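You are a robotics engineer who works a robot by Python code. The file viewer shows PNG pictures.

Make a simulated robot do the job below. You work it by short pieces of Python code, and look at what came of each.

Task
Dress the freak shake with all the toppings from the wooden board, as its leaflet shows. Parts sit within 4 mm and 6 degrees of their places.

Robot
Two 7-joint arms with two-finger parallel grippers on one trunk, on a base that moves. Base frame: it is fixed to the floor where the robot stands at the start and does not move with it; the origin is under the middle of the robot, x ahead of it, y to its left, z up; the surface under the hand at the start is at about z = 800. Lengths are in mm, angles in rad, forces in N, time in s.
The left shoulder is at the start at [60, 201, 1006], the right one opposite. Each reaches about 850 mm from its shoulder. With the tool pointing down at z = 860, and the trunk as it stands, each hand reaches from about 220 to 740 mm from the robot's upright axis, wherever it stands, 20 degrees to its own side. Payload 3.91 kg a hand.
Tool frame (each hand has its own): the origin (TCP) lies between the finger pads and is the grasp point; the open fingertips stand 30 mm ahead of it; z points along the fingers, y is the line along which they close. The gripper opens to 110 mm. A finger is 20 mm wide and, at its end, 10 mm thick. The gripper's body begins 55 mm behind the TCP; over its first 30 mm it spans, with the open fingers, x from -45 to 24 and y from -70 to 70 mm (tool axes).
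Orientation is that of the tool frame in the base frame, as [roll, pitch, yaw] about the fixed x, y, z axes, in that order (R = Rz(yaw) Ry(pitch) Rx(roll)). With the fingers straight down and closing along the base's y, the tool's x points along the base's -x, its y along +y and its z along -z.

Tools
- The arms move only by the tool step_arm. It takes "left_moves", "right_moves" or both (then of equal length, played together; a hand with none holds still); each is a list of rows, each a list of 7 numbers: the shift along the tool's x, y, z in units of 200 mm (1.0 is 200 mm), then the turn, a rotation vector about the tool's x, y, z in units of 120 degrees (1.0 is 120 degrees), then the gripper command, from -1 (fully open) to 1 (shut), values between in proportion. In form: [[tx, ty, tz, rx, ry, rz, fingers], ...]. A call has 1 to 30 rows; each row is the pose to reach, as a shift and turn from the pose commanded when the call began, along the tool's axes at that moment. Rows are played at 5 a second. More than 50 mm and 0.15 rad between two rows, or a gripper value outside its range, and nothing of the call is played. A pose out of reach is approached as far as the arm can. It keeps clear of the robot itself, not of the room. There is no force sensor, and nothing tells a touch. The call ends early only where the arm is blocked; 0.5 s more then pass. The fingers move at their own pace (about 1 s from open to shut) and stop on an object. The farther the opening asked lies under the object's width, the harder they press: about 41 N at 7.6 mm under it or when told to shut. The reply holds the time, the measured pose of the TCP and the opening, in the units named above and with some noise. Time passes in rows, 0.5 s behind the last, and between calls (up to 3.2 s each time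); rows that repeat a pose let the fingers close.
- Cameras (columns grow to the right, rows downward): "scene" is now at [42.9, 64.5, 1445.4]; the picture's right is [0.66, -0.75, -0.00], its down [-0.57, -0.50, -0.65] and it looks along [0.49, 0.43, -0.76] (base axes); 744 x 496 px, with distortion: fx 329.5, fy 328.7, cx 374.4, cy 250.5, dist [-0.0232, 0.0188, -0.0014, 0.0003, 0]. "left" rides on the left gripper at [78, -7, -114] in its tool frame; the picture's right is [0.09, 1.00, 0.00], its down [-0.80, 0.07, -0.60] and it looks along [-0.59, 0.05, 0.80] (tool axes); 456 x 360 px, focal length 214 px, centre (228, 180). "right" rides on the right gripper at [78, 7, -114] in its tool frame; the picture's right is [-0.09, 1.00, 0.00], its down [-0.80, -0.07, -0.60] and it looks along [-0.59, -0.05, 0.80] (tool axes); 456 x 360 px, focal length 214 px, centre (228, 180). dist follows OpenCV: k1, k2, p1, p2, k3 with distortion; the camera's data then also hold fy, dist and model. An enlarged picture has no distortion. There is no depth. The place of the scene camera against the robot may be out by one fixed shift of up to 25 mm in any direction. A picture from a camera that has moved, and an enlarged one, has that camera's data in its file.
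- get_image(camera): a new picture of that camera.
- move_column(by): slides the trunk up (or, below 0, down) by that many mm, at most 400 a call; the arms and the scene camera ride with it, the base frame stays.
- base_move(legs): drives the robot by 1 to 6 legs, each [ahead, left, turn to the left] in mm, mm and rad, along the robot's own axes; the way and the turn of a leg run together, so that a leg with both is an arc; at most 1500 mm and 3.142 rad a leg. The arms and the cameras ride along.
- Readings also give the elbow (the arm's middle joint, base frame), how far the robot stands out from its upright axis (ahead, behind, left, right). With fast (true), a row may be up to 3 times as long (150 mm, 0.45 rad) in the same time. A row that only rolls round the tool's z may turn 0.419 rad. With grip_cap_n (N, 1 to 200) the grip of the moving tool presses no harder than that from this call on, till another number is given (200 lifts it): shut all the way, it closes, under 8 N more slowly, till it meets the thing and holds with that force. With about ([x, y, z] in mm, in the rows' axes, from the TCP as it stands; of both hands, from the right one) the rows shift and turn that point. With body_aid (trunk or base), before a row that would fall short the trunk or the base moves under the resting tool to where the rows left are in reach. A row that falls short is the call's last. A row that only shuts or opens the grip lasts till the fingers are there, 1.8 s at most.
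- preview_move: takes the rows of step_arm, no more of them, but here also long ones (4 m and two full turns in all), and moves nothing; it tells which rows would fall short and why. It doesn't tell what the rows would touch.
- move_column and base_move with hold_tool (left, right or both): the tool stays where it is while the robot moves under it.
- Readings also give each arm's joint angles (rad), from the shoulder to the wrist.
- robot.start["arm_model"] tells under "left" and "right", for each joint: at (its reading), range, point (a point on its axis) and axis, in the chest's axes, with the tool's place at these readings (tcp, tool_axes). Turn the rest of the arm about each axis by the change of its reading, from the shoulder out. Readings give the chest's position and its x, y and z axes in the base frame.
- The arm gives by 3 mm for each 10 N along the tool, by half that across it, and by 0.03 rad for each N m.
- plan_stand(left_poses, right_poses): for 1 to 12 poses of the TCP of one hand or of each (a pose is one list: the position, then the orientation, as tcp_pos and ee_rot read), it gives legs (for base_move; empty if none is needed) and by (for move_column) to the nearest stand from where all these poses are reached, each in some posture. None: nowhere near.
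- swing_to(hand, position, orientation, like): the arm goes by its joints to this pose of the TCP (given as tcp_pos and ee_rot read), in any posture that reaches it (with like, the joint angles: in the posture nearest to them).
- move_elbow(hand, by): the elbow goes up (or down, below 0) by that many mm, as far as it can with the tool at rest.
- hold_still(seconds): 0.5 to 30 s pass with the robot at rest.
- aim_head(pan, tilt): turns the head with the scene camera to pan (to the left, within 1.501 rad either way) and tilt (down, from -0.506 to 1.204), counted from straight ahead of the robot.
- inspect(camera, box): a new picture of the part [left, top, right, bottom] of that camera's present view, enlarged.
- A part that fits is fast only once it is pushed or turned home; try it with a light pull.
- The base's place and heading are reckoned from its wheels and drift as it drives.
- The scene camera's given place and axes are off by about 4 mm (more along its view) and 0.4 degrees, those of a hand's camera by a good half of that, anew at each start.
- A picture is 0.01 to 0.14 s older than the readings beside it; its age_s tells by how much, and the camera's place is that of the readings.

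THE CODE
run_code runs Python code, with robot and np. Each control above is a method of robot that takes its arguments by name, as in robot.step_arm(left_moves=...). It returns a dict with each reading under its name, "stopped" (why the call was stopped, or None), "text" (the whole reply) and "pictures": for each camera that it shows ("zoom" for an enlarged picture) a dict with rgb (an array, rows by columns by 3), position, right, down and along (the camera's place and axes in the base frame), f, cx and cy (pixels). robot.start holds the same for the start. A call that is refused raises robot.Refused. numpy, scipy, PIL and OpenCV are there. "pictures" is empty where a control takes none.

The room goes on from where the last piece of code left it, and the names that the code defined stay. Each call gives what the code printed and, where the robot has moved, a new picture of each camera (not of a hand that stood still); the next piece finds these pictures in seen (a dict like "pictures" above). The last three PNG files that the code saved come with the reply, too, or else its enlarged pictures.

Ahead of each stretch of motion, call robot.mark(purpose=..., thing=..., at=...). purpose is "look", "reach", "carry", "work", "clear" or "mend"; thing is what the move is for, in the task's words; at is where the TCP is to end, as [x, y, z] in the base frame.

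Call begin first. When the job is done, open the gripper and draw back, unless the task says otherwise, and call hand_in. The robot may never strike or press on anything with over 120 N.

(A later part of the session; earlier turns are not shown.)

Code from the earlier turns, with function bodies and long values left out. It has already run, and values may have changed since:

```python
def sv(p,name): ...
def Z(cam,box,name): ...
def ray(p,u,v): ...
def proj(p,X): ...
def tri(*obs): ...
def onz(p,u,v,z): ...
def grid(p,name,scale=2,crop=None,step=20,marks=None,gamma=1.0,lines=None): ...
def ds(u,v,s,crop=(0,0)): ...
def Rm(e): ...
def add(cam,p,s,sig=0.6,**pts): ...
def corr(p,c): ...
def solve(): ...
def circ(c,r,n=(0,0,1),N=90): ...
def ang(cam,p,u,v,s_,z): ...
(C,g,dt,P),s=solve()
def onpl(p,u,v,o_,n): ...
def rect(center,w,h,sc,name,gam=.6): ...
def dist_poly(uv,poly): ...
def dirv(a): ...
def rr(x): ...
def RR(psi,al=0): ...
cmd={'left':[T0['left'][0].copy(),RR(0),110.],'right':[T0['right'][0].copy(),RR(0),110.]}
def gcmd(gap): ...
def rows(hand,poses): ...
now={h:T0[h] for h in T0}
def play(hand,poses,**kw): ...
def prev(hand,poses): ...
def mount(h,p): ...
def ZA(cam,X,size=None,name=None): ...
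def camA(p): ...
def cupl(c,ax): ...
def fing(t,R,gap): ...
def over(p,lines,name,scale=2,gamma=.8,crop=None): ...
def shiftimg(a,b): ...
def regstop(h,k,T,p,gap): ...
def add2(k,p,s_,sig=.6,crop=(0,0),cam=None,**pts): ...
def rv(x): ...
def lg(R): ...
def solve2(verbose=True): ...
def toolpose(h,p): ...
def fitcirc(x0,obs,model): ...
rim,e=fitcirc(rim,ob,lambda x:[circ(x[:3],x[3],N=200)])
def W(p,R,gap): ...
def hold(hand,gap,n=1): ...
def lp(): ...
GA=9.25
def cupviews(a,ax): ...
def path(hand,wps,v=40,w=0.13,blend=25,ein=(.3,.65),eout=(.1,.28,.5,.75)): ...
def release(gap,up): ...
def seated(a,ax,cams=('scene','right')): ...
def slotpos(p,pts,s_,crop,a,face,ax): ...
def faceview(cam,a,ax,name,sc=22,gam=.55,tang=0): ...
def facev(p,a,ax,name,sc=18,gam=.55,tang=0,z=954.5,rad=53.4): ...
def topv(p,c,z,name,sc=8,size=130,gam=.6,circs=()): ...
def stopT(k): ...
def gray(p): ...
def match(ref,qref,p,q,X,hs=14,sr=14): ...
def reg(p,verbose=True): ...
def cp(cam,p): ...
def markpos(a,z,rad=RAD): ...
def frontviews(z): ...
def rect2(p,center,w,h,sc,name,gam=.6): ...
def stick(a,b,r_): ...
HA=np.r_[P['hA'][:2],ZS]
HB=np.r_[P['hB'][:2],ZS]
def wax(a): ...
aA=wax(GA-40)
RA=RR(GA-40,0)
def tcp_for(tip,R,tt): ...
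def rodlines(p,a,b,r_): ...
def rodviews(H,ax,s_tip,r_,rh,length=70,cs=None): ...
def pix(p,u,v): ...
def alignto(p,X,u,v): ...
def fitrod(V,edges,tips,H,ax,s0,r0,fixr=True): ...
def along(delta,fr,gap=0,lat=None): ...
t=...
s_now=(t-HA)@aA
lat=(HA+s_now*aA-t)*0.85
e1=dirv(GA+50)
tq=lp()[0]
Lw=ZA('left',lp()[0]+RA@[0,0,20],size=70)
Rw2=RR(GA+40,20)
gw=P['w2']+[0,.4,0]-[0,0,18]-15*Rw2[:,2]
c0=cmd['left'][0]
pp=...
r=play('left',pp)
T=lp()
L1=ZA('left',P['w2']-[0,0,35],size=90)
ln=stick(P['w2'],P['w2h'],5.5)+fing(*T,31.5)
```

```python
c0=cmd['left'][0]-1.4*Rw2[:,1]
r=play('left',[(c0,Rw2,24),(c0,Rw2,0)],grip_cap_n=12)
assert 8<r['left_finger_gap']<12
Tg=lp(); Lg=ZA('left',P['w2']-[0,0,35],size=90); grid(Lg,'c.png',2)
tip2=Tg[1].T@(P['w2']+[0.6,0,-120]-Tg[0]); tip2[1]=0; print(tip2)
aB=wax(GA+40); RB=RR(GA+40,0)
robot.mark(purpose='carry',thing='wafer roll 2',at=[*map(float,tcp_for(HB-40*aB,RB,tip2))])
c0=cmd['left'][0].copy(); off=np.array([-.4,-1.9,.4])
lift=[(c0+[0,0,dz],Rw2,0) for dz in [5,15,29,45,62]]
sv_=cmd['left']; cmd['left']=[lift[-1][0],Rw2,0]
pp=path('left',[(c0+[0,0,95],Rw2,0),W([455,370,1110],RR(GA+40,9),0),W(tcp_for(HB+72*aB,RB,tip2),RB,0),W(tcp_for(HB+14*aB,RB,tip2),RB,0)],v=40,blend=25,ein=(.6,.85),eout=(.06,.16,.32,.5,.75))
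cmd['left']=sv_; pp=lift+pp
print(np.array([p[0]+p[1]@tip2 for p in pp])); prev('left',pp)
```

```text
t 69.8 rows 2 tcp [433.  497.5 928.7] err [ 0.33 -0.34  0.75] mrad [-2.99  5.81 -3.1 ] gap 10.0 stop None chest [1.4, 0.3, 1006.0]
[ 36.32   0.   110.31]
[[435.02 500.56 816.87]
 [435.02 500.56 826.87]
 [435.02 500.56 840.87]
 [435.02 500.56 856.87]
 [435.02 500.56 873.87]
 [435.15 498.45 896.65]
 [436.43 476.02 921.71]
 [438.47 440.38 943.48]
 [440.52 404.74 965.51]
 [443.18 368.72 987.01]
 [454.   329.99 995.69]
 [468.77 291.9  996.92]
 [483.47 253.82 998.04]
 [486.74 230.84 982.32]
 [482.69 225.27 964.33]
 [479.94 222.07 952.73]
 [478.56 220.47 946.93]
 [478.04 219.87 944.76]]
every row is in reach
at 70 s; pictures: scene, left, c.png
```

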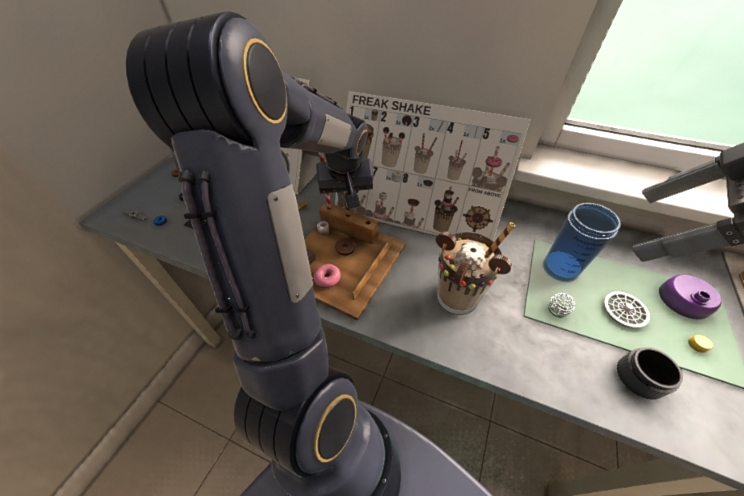

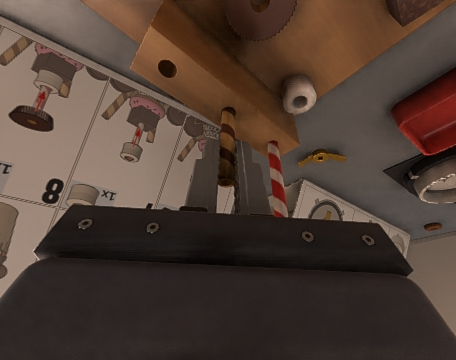

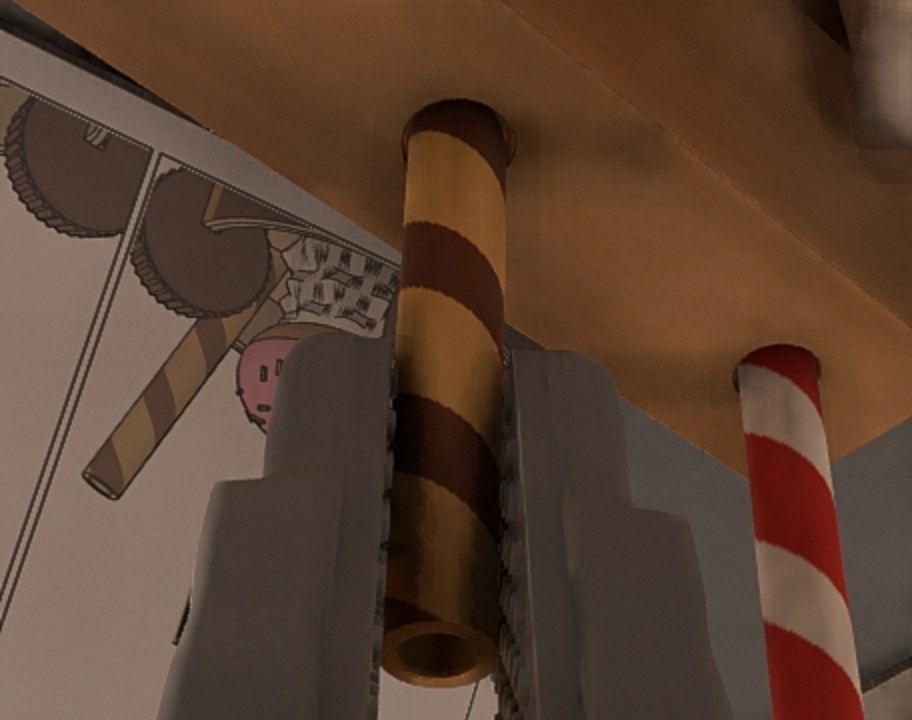

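```python
sv_=cmd['left']; cmd['left']=[lift[-1][0],Rw2,0]
pp=path('left',[(c0+[0,0,95],Rw2,0),W([455,370,1112],RR(GA+40,9),0),W(tcp_for(HB+76*aB,RB,tip2),RB,0),W(tcp_for(HB+10*aB,RB,tip2),RB,0)],v=40,blend=25,ein=(.6,.85),eout=(.06,.16,.32,.5,.75))
cmd['left']=sv_; pp=lift+pp
r=play('left',pp)
V=rodviews(HB,aB,10,5.3,6.35)
```

```text
t 73.7 rows 18 tcp [ 501.2  243.5 1051.2] err [ 0.34 -2.85 -0.11] mrad [-0.37  1.1   2.02] gap 9.9 stop None chest [1.6, -0.2, 1006.1]
scene reg [-0.15 -0.66] 5 [0.23 0.13]
right reg [-2.89 -1.63] 2 [0.09 0.1 ]
at 74 s; pictures: scene, left, a.png, b.png, c.png
```

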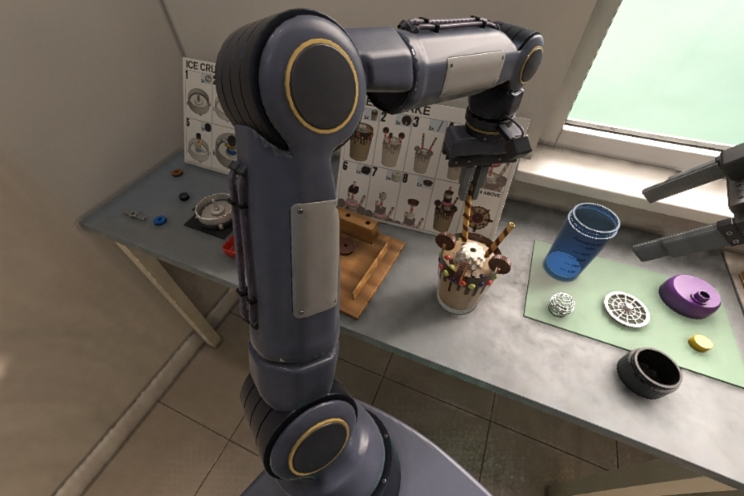

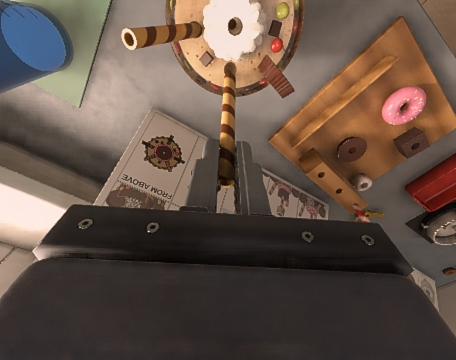

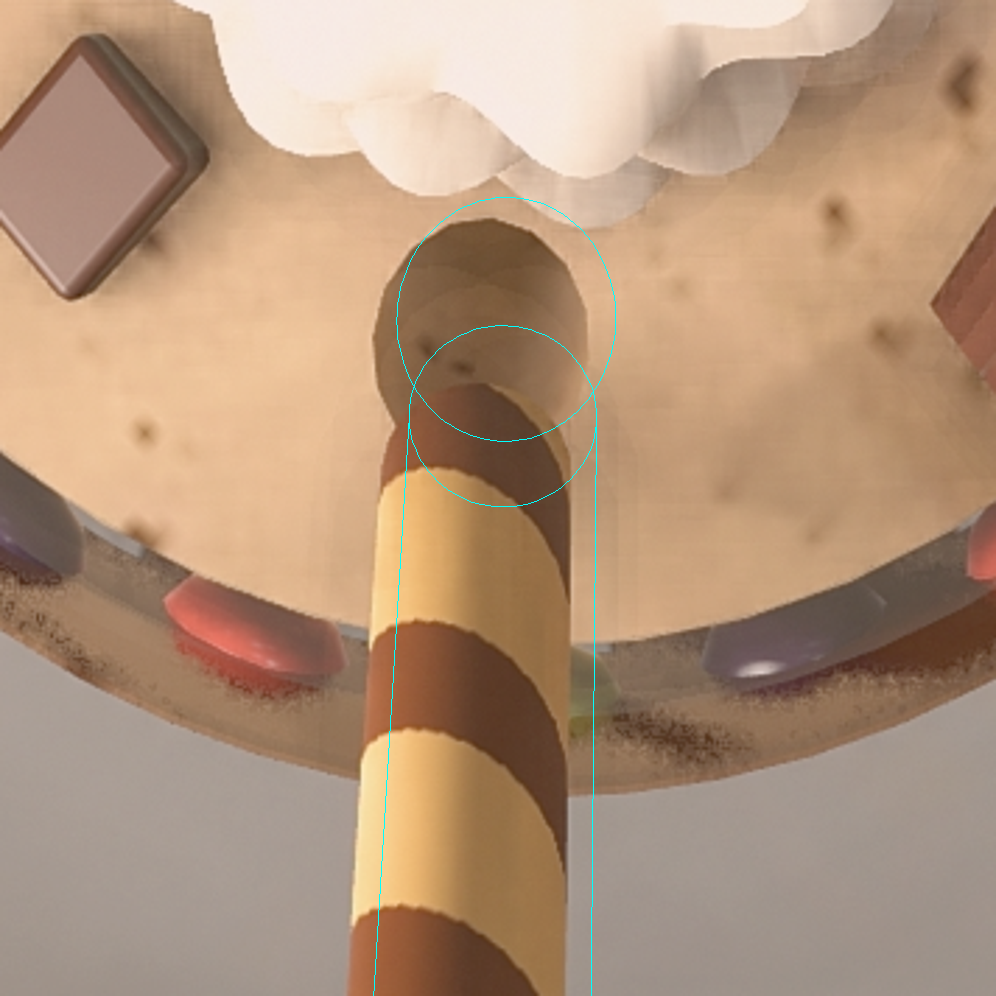

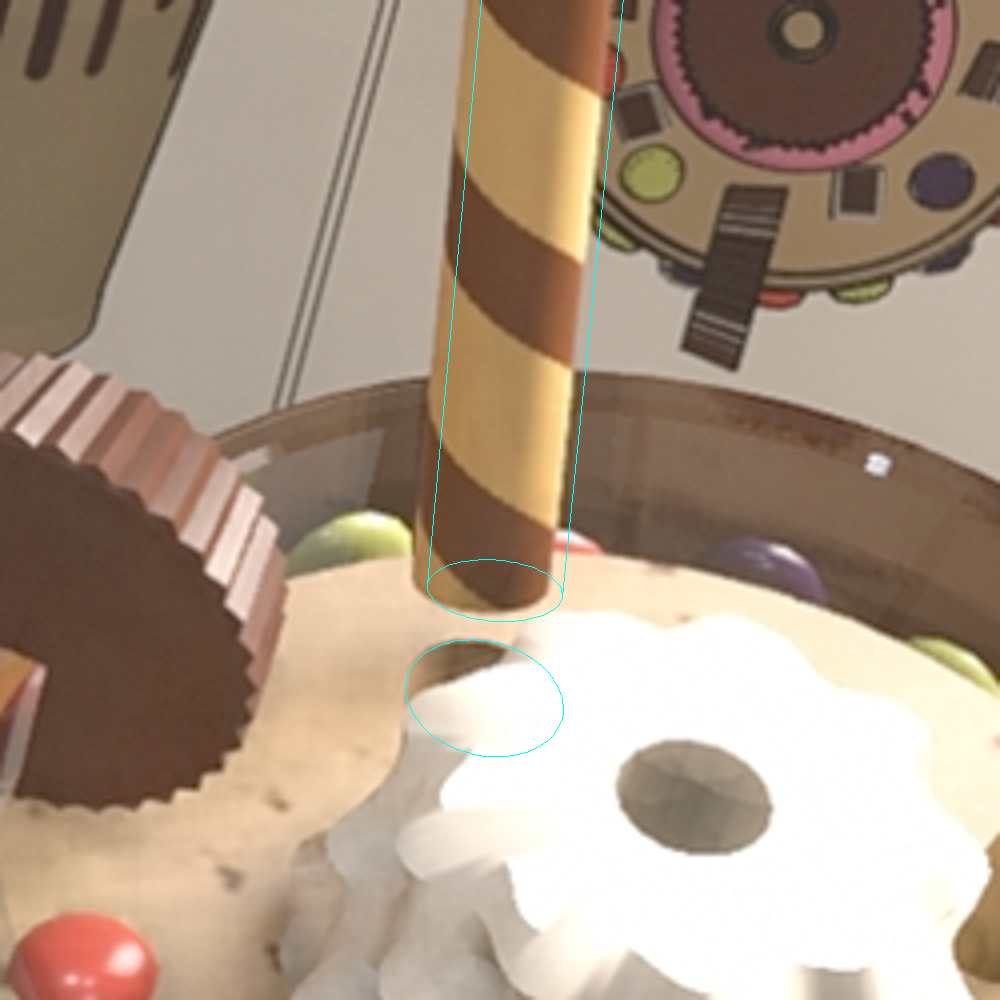

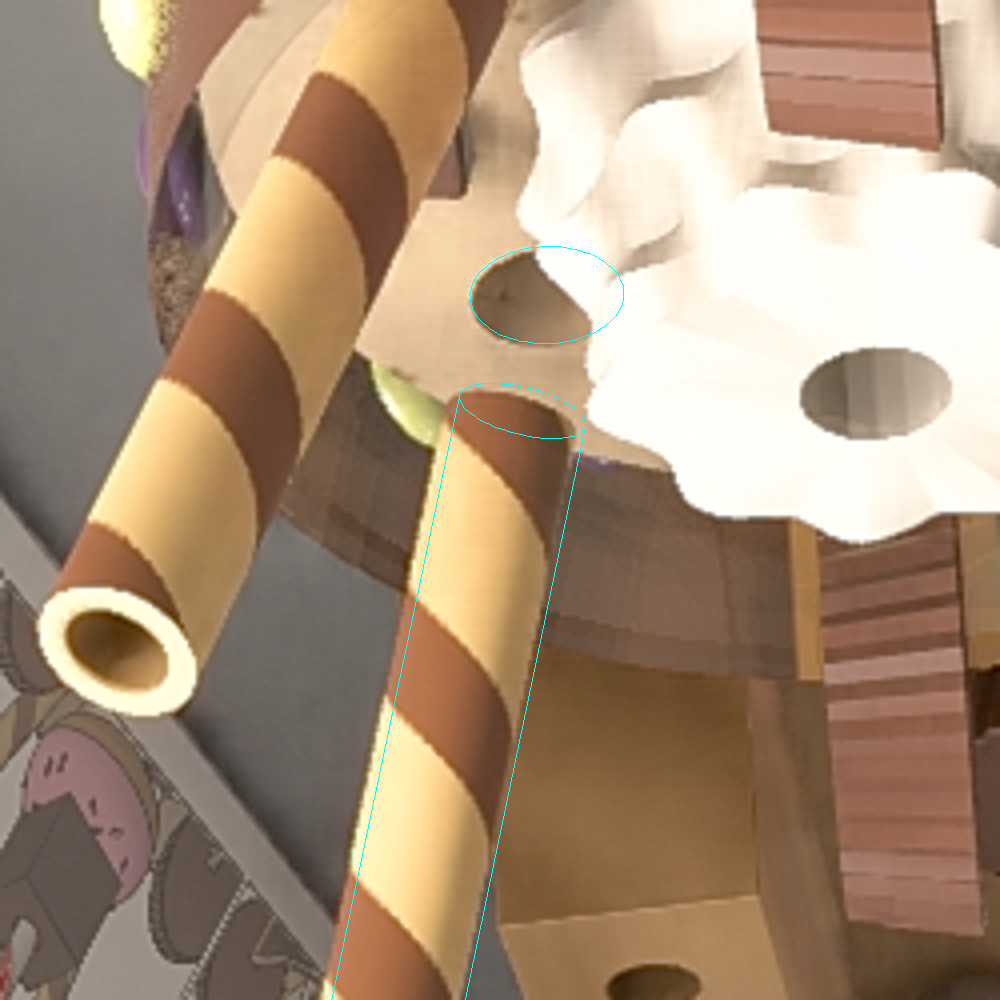

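```python
alignto(V['left'],HB,481,346)
t,d=fitrod(V,{'left':[(381,490),(370,650),(363,750),(352,922),(571,480),(570,600),(567,870)],
 'scene':[(413,570),(428,410),(444,255),(453,155),(466,5),(556,530),(573,368),(583,265),(602,97)],
 'right':[(447,405),(408,590),(387,697),(353,875),(330,980),(573,430),(546,560),(511,740),(489,850)]},
 {'left':[(476,384)],'scene':[(490,610),(450,603)],'right':[(500,391)]},HB,aB,10,5.3)
```

```text
tip off e1,e2,s [ 0.24  1.99 10.14] ang deg [ 0.22 -0.74] r 5.374992903022106 rms 0.16476864070399988 e1 [-0.76  0.65  0.  ] e2 [ 0.61  0.71 -0.34] tip [477.83 218.55 940.85]
at 74 s; pictures: none, as the robot has not moved
```

```python
s_now=(t-HB)@aB; lat=(HB+s_now*aB-t)*0.9
c0=cmd['left'][0].copy()
r=play('left',[(c0+lat*f_-k*aB,RB,0) for f_,k in [(.6,1.5),(1,4),(1,6),(1,7)]])
V=rodviews(HB,aB,3.1,5.3,6.35)
```

```text
t 74.7 rows 4 tcp [ 498.3  241.1 1045.6] err [-0.06 -2.02  0.26] mrad [-0.37  1.1   2.02] gap 9.9 stop None chest [1.6, -0.2, 1006.1]
scene reg [-0.33 -0.46] 5 [0.29 0.36]
right reg [-2.61 -1.08] 2 [0.11 0.34]
at 75 s; pictures: scene, left, a.png, b.png, c.png
```

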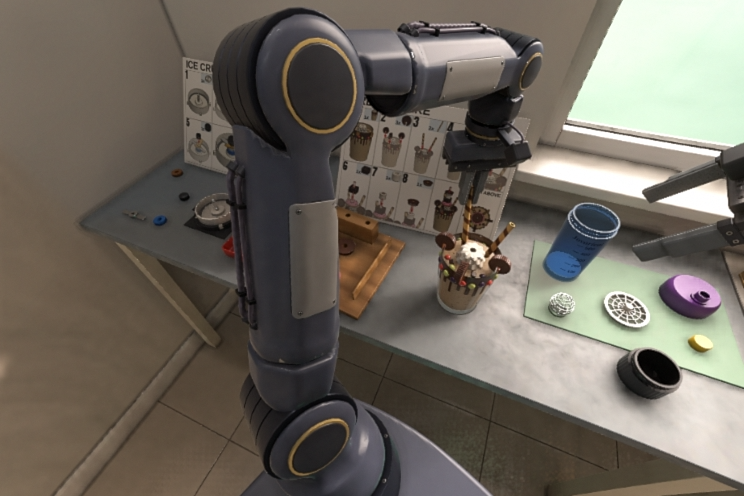

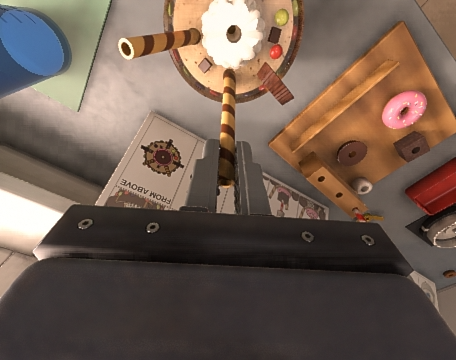

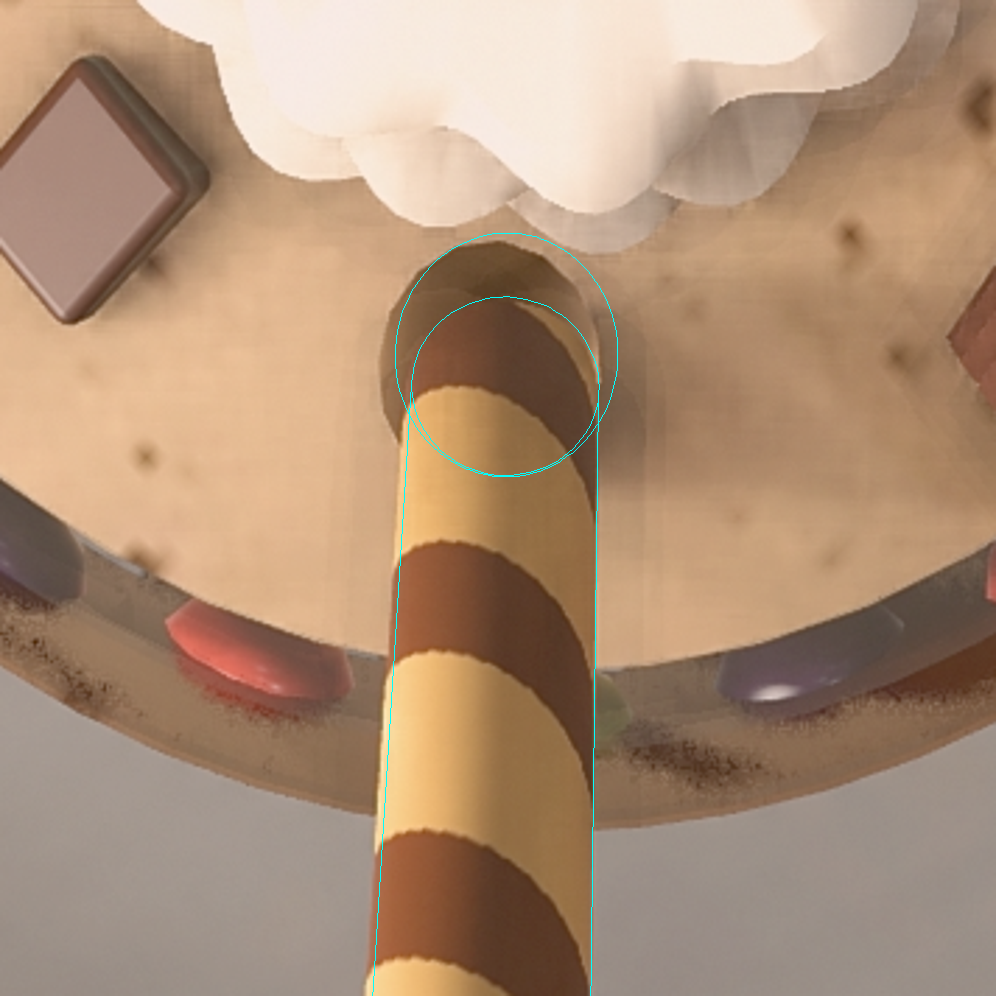

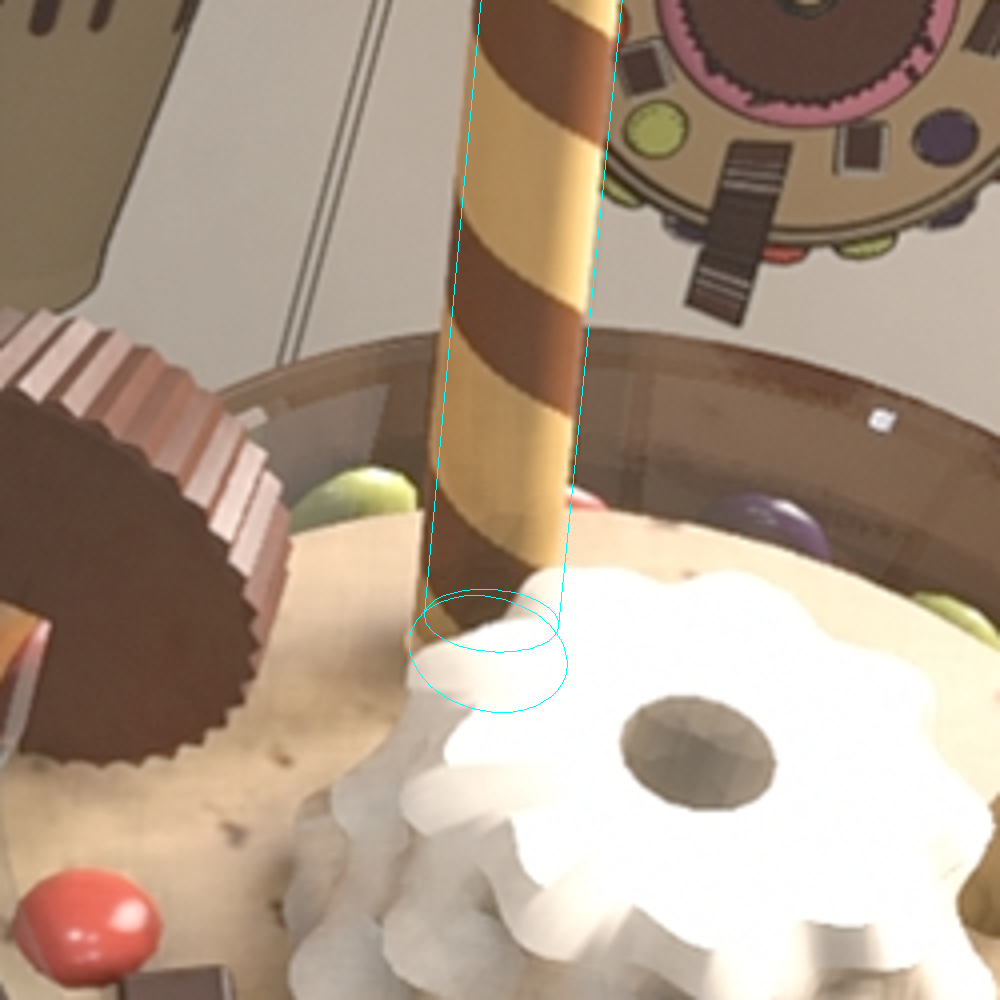

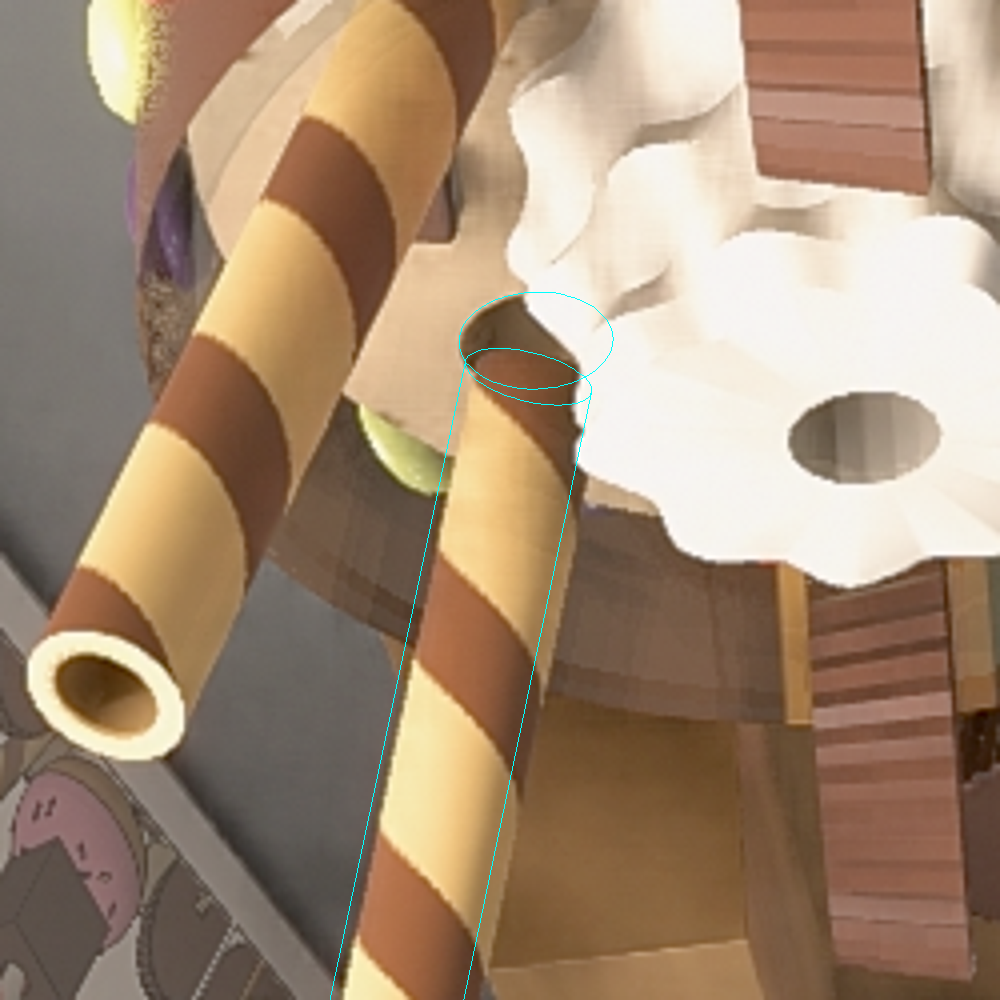

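```python
alignto(V['left'],HB,489,372)
t,d=fitrod(V,{'left':[(403,410),(394,570),(385,680),(375,850),(598,400),(596,520),(594,800)],
 'scene':[(418,595),(432,460),(447,305),(459,205),(474,15),(560,570),(574,416),(584,314),(605,147)],
 'right':[(472,388),(436,550),(413,660),(380,835),(355,945),(586,480),(545,700),(521,810)]},
 {'left':[(503,297)],'right':[(520,352)]},HB,aB,3,5.3)
s_now=(t-HB)@aB; lat=(HB+s_now*aB-t)*0.8
assert np.linalg.norm(lat)<1.5
c0=cmd['left'][0].copy(); tq=lp()[0]
r=play('left',[(c0+lat-k*aB,RB,0) for k in [.3,1.5,4,7,9]])
print('advance',(tq-lp()[0])@aB)
V=rodviews(HB,aB,s_now-9,5.3,6.35,cs=14)
```

```text
tip off e1,e2,s [ 0.75 -0.65  3.15] ang deg [-0.01 -0.46] r 5.434285988766777 rms 0.1274394225873936 e1 [-0.76  0.65  0.  ] e2 [ 0.61  0.71 -0.34] tip [474.25 215.19 935.18]
t 75.9 rows 5 tcp [ 496.6  239.  1036.8] err [-0.52 -1.76  0.09] mrad [0.93 2.62 2.02] gap 9.9 stop None chest [1.6, -0.2, 1006.0]
advance 10.641694554139026
scene reg [-0.24 -0.46] 5 [0.28 0.21]
right reg [-2.59 -1.32] 1 [0. 0.]
at 76 s; pictures: scene, left, a.png, b.png, c.png
```

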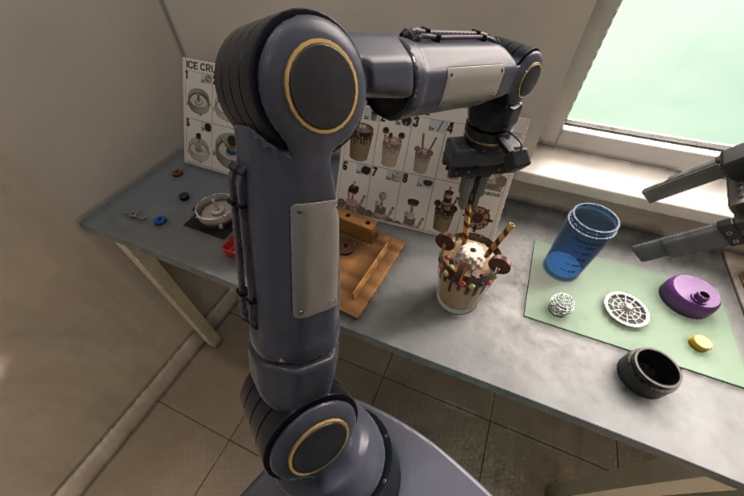

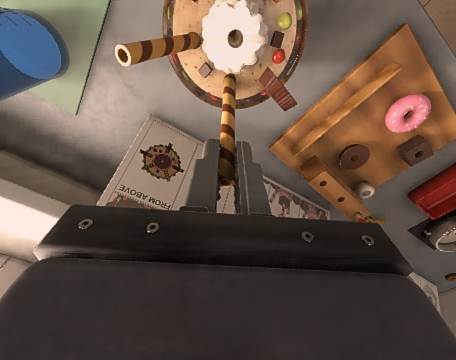

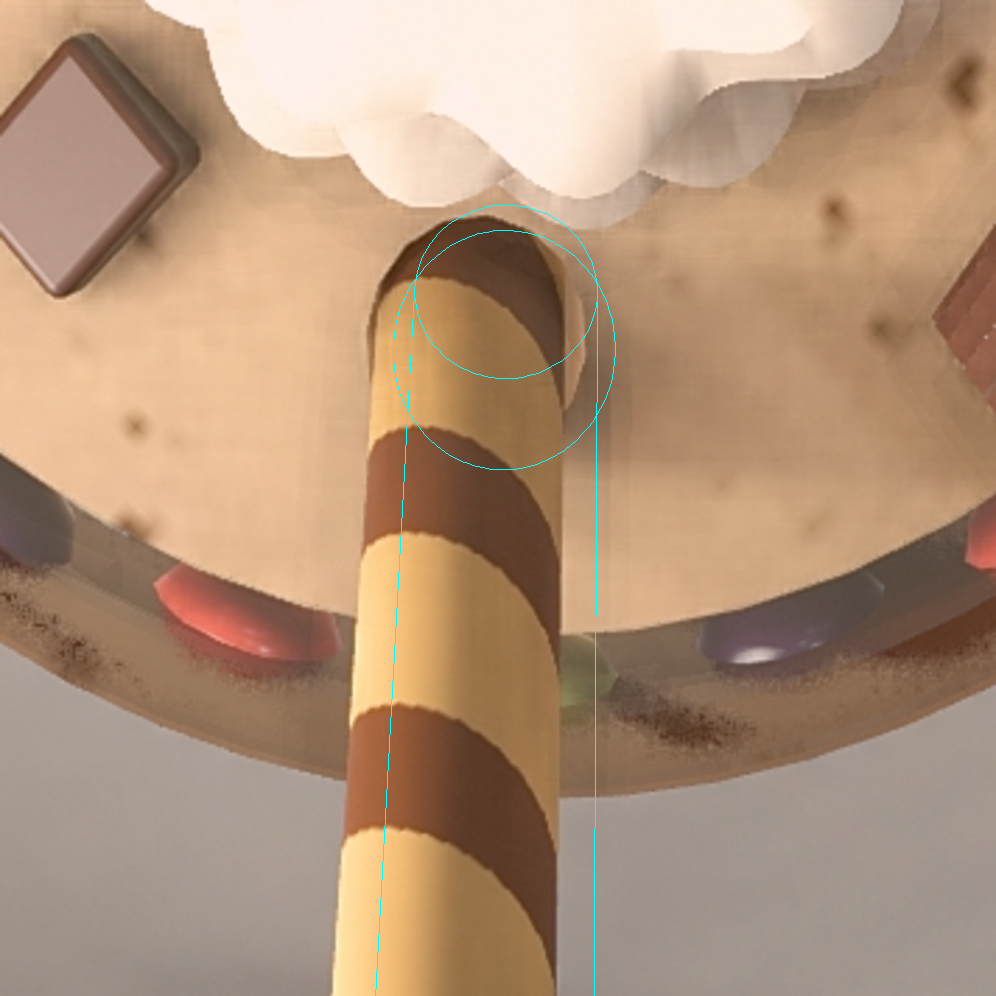

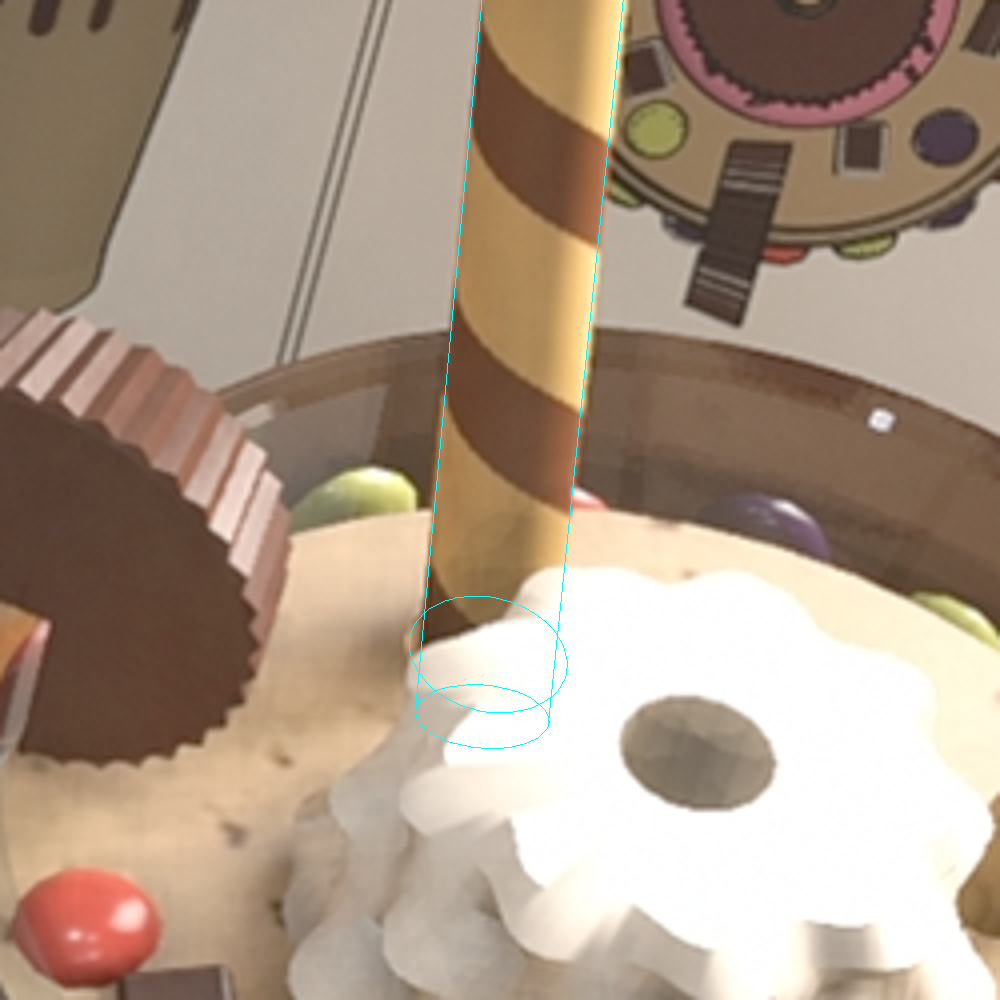

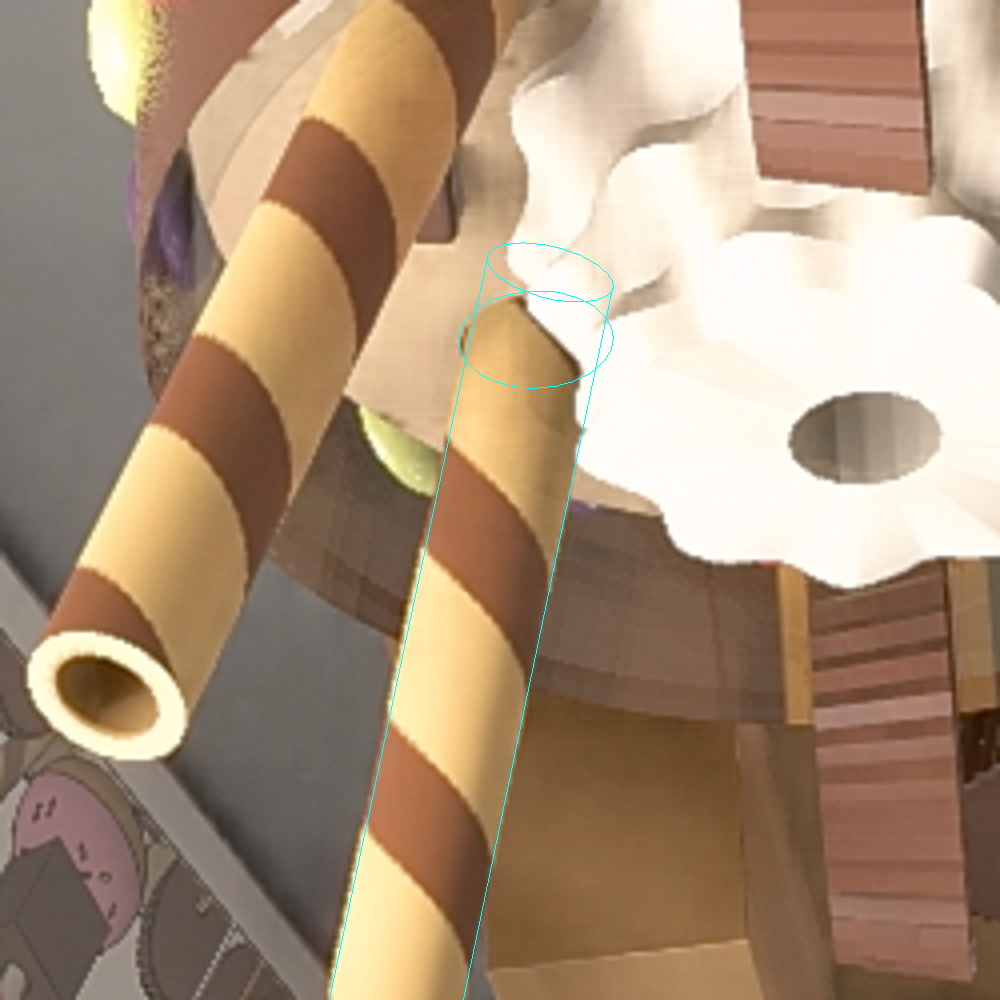

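```python
e1=dirv(GA+130); c0=cmd['left'][0].copy(); tq=lp()[0]
r=play('left',[(c0+.25*e1-k*aB,RB,0) for k in [4,11,18,25,30,33,34.8,35.8]])
print('advance',(tq-lp()[0])@aB,(tq-now['left'][0])@aB)
for cam,n in [('scene','b.png'),('right','c.png')]:
    p=reg(ZA(cam,rim[:3]+[15,10,25],size=150)); over(p,rodlines(p,HB+80*aB,HB,5.3),n,1.5 if cam=='scene' else 2)
```

```text
t 77.6 rows 8 tcp [ 488.1  230.5 1006.6] err [-0.84 -1.15  3.53] mrad [-1.14  0.2   2.02] gap 10.0 stop None chest [1.4, -0.2, 1006.2]
advance 31.892033454484732 31.62546325076886
scene reg [-0.68 -0.66] 5 [0.25 0.35]
right reg [-2.13 -1.1 ] 1 [0. 0.]
at 78 s; pictures: scene, left, b.png, c.png
```

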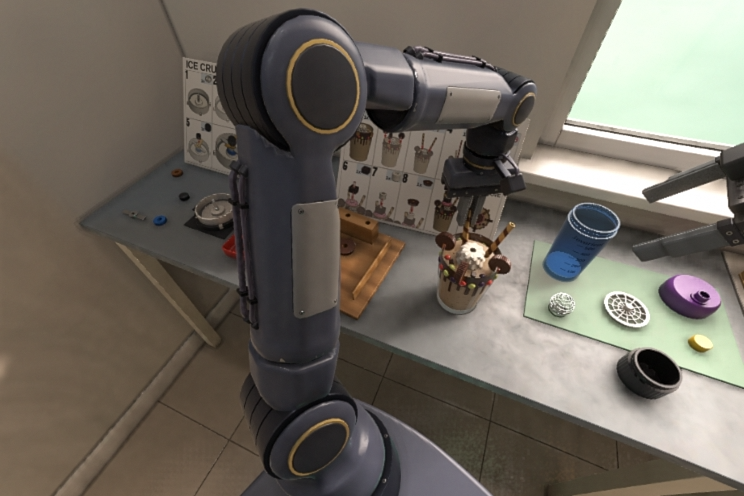

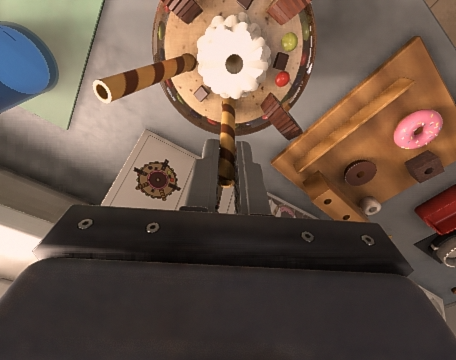

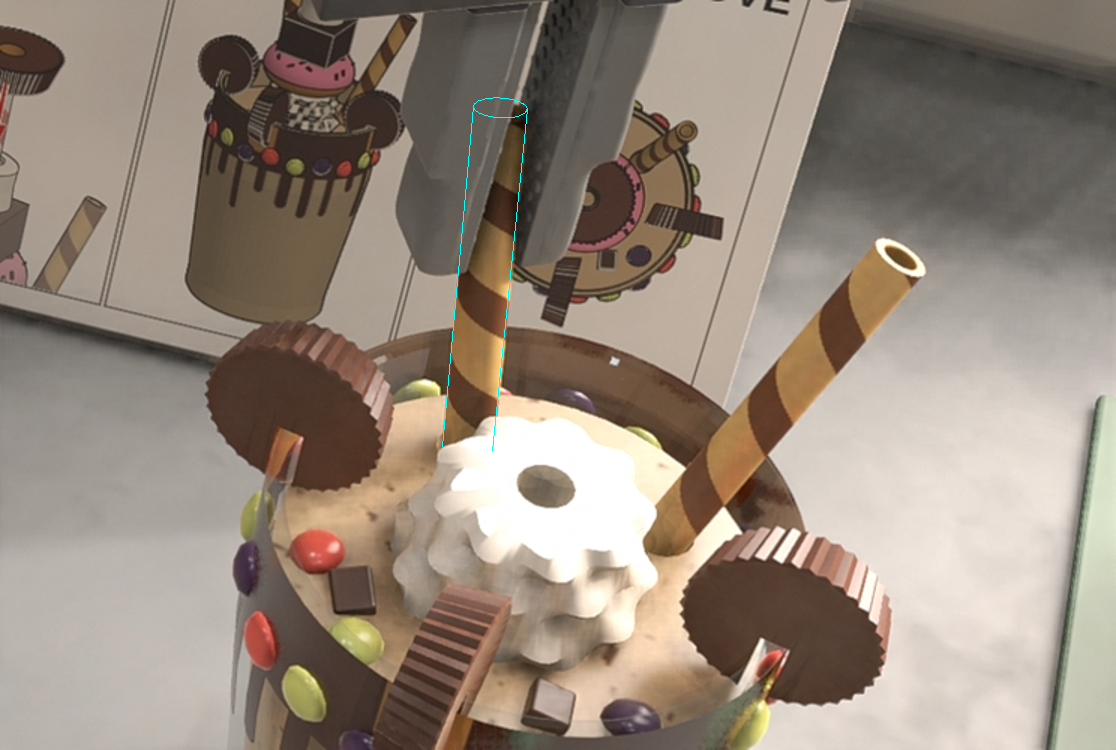

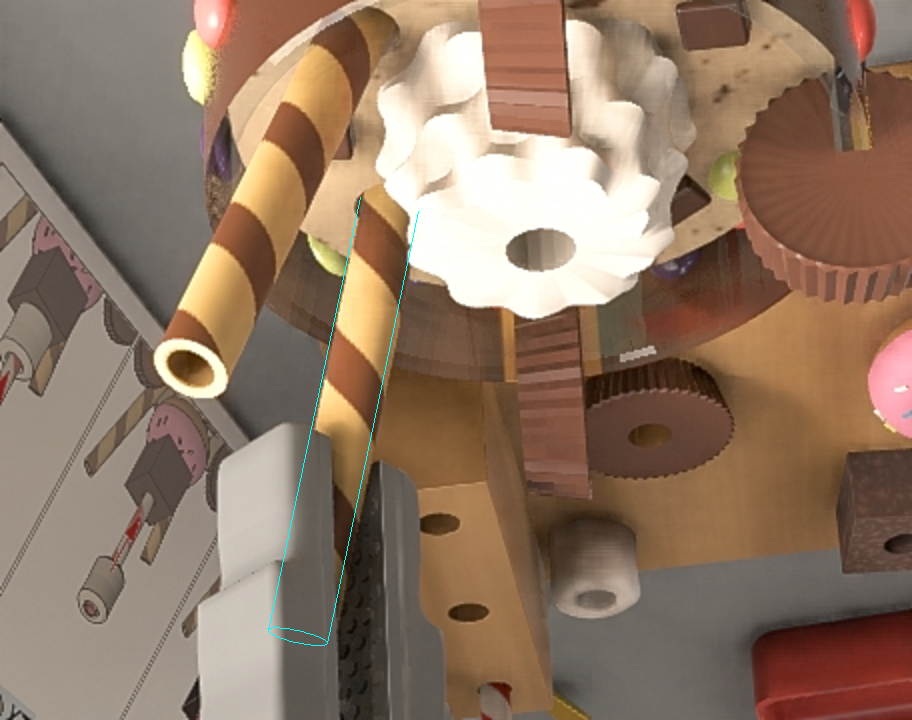

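```python
robot.mark(purpose='clear',thing='wafer roll 2',at=[488.,230.,1060.])
r=release(28,2.8*aB)
assert r['left_finger_gap']>24
Rs=RR(30,15)
gs=P['straw']-[0,0,24]-13*Rs[:,2]
robot.mark(purpose='reach',thing='straw',at=[*map(float,gs)])
off=np.array([0,-1.2,.4])
c0=cmd['left'][0]
pp=path('left',[(np.r_[c0[:2],1085],RB,28),W(gs-70*Rs[:,2],Rs,30),W(gs,Rs,30)],v=42,w=.14,blend=25)
prev('left',pp)
r=play('left',pp); T=lp(); print(T[0]-gs, T[1].T@(P['straw']-T[0]))
L1=ZA('left',P['straw']-[0,0,55],size=130); ln=stick(P['straw'],[421.4,553.4,864],4.9)+fing(*T,31.5); over(L1,ln,'a.png',2.4)
for cam,n in [('scene','b.png'),('right','c.png')]:
    p=reg(ZA(cam,rim[:3]+[15,10,25],size=150)); over(p,rodlines(p,HB+80*aB,HB,5.3),n,1.5 if cam=='scene' else 2)
```

```text
t 78.5 rows 2 tcp [ 488.5  230.1 1006.7] err [-1.07 -2.28  1.  ] mrad [-2.66  1.51  2.02] gap 28.2 stop None chest [1.6, -0.2, 1006.0]
every row is in reach
t 82.0 rows 15 tcp [ 418.7  553.1 1059.7] err [-0.34 -0.26 -0.37] mrad [-5.41  2.41  4.07] gap 30.0 stop None chest [1.3, 0.4, 1006.1]
[-0.11  1.83 -0.28] [ -5.45  -1.68 -10.68]
scene reg [ 0.21 -0.29] 5 [0.18 0.25]
right reg [-4.41  3.74] 1 [0. 0.]
at 82 s; pictures: scene, left, a.png, b.png, c.png
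```

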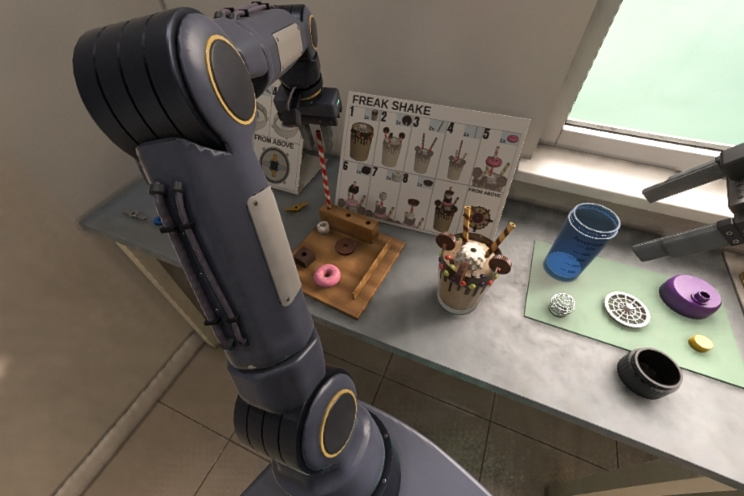

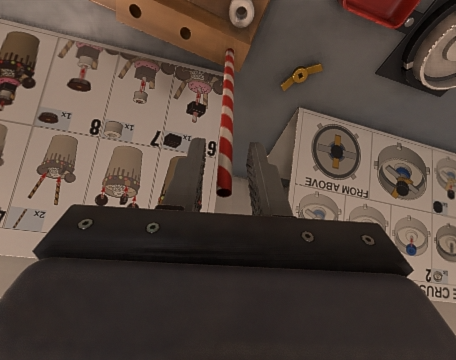

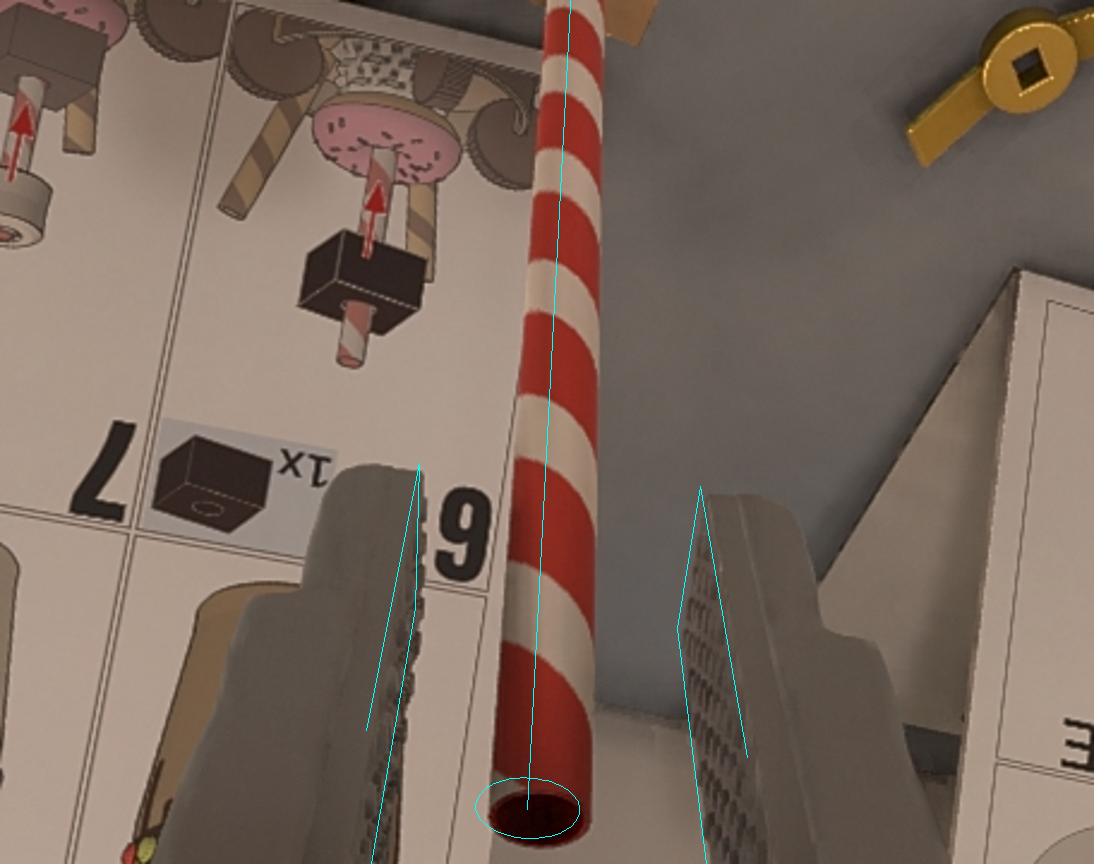

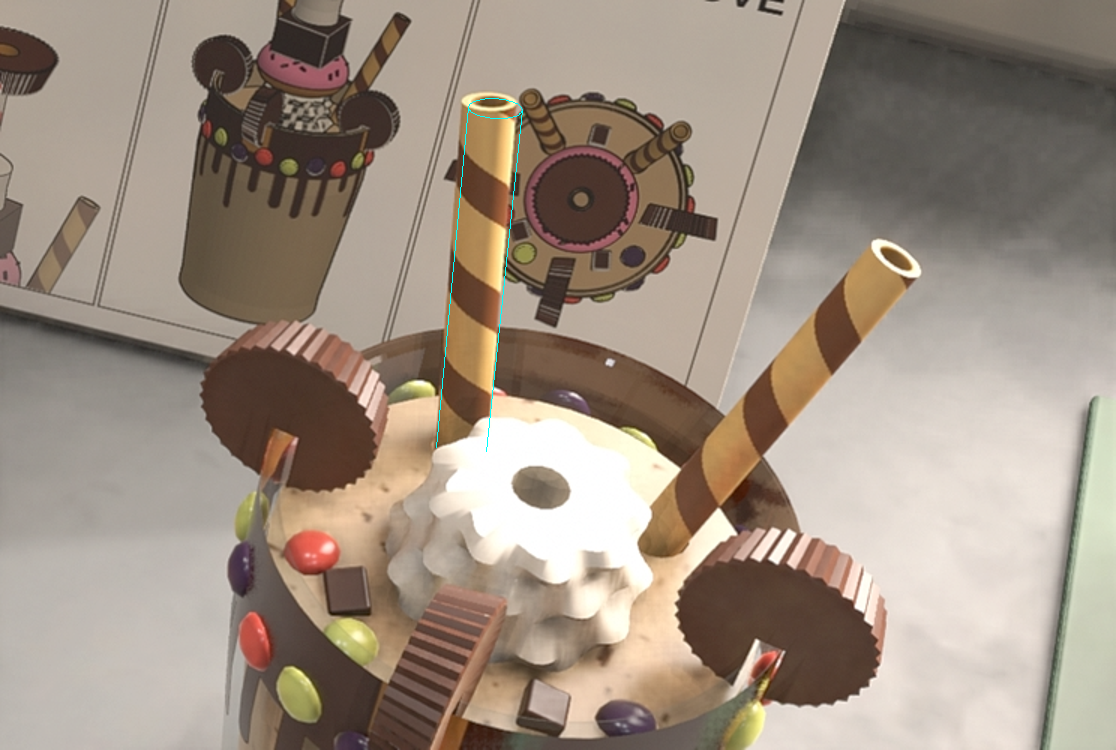

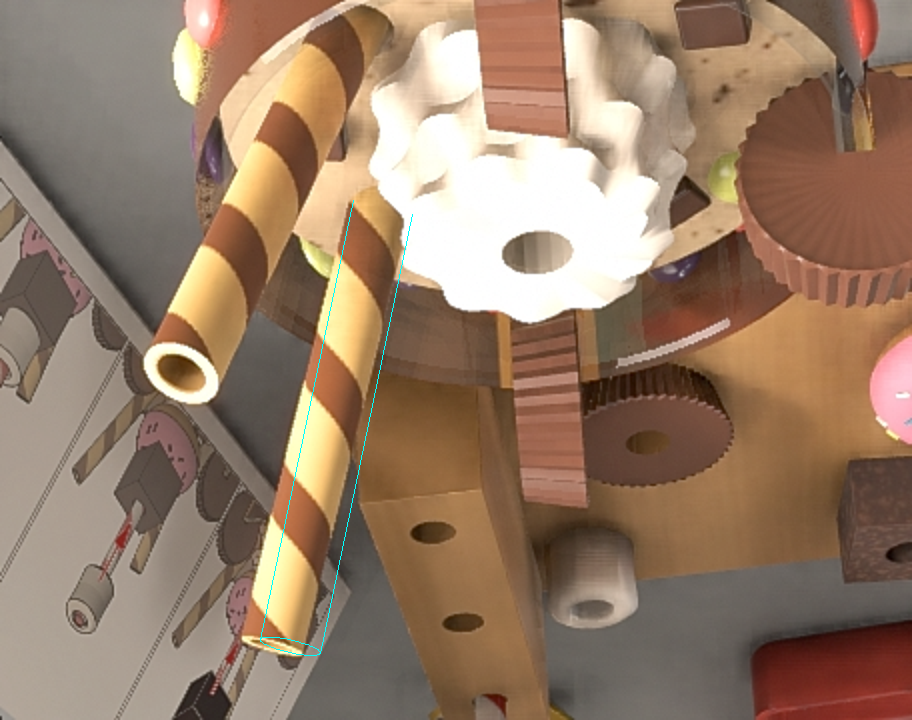

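```python
r=play('left',hold('left',0),grip_cap_n=12)
assert 7<r['left_finger_gap']<11
Tg=lp(); tipS=Tg[1].T@(np.array([421.4,553.4,812.])-Tg[0]); tipS[1]=0; print(tipS)
Rs2=RR(GA+5,15); HC=P['hole'].copy(); up=np.array([0,0,1.])
robot.mark(purpose='carry',thing='straw',at=[*map(float,tcp_for(HC-145*up,Rs2,tipS))])
c0=cmd['left'][0].copy(); off=np.array([-.4,-1.9,.4])
lift=[(c0+[0,0,dz],Rs,0) for dz in [5,15,29,45,62]]
sv_=cmd['left']; cmd['left']=[lift[-1][0],Rs,0]
pp=path('left',[(c0+[0,0,88],Rs,0),W(tcp_for([443,330,1005],RR(20,15),tipS),RR(20,15),0),W(tcp_for(HC+52*up,Rs2,tipS),Rs2,0),W(tcp_for(HC+16*up,Rs2,tipS),Rs2,0)],v=40,blend=22,ein=(.6,.85),eout=(.06,.16,.32,.5,.75))
cmd['left']=sv_; pp=lift+pp
print(np.array([p[0]+p[1]@tipS for p in pp])); r=prev('left',pp)
if 'every row' in r['text']:
    r=play('left',pp)
    V=rodviews(HC,up,16,4.8,6.0,length=120,cs=28)
```

```text
t 83.9 rows 1 tcp [ 418.8  552.6 1060.1] err [-0.24 -0.76  0.03] mrad [-1.89  2.14 -1.16] gap 8.9 stop None chest [1.3, 0.4, 1006.1]
[ 62.16   0.   240.53]
[[ 420.95  554.46  816.64]
 [ 420.95  554.46  826.64]
 [ 420.95  554.46  840.64]
 [ 420.95  554.46  856.64]
 [ 420.95  554.46  873.64]
 [ 421.41  549.89  895.71]
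 [ 424.09  523.36  914.31]
 [ 427.63  488.26  930.86]
 [ 431.18  453.17  947.41]
 [ 434.72  418.07  963.96]
 [ 438.25  382.98  980.51]
 [ 441.78  347.84  996.98]
 [ 444.72  310.17 1005.69]
 [ 447.09  271.32 1007.63]
 [ 449.45  232.47 1009.57]
 [ 451.22  203.38 1009.89]
 [ 451.99  190.71  996.62]
 [ 452.02  190.08  984.26]
 [ 452.02  190.08  978.03]
 [ 452.02  190.08  975.7 ]]
every row is in reach
t 88.3 rows 20 tcp [ 448.7  188.2 1225.6] err [-1.18 -1.34  1.48] mrad [-3.37  3.06  0.22] gap 8.8 stop None chest [1.3, -0.2, 1006.1]
scene reg [-0.36 -0.69] 5 [0.28 0.3 ]
right reg [-1.97 -4.88] 1 [0. 0.]
at 88 s; pictures: scene, left, a.png, b.png, c.png
```

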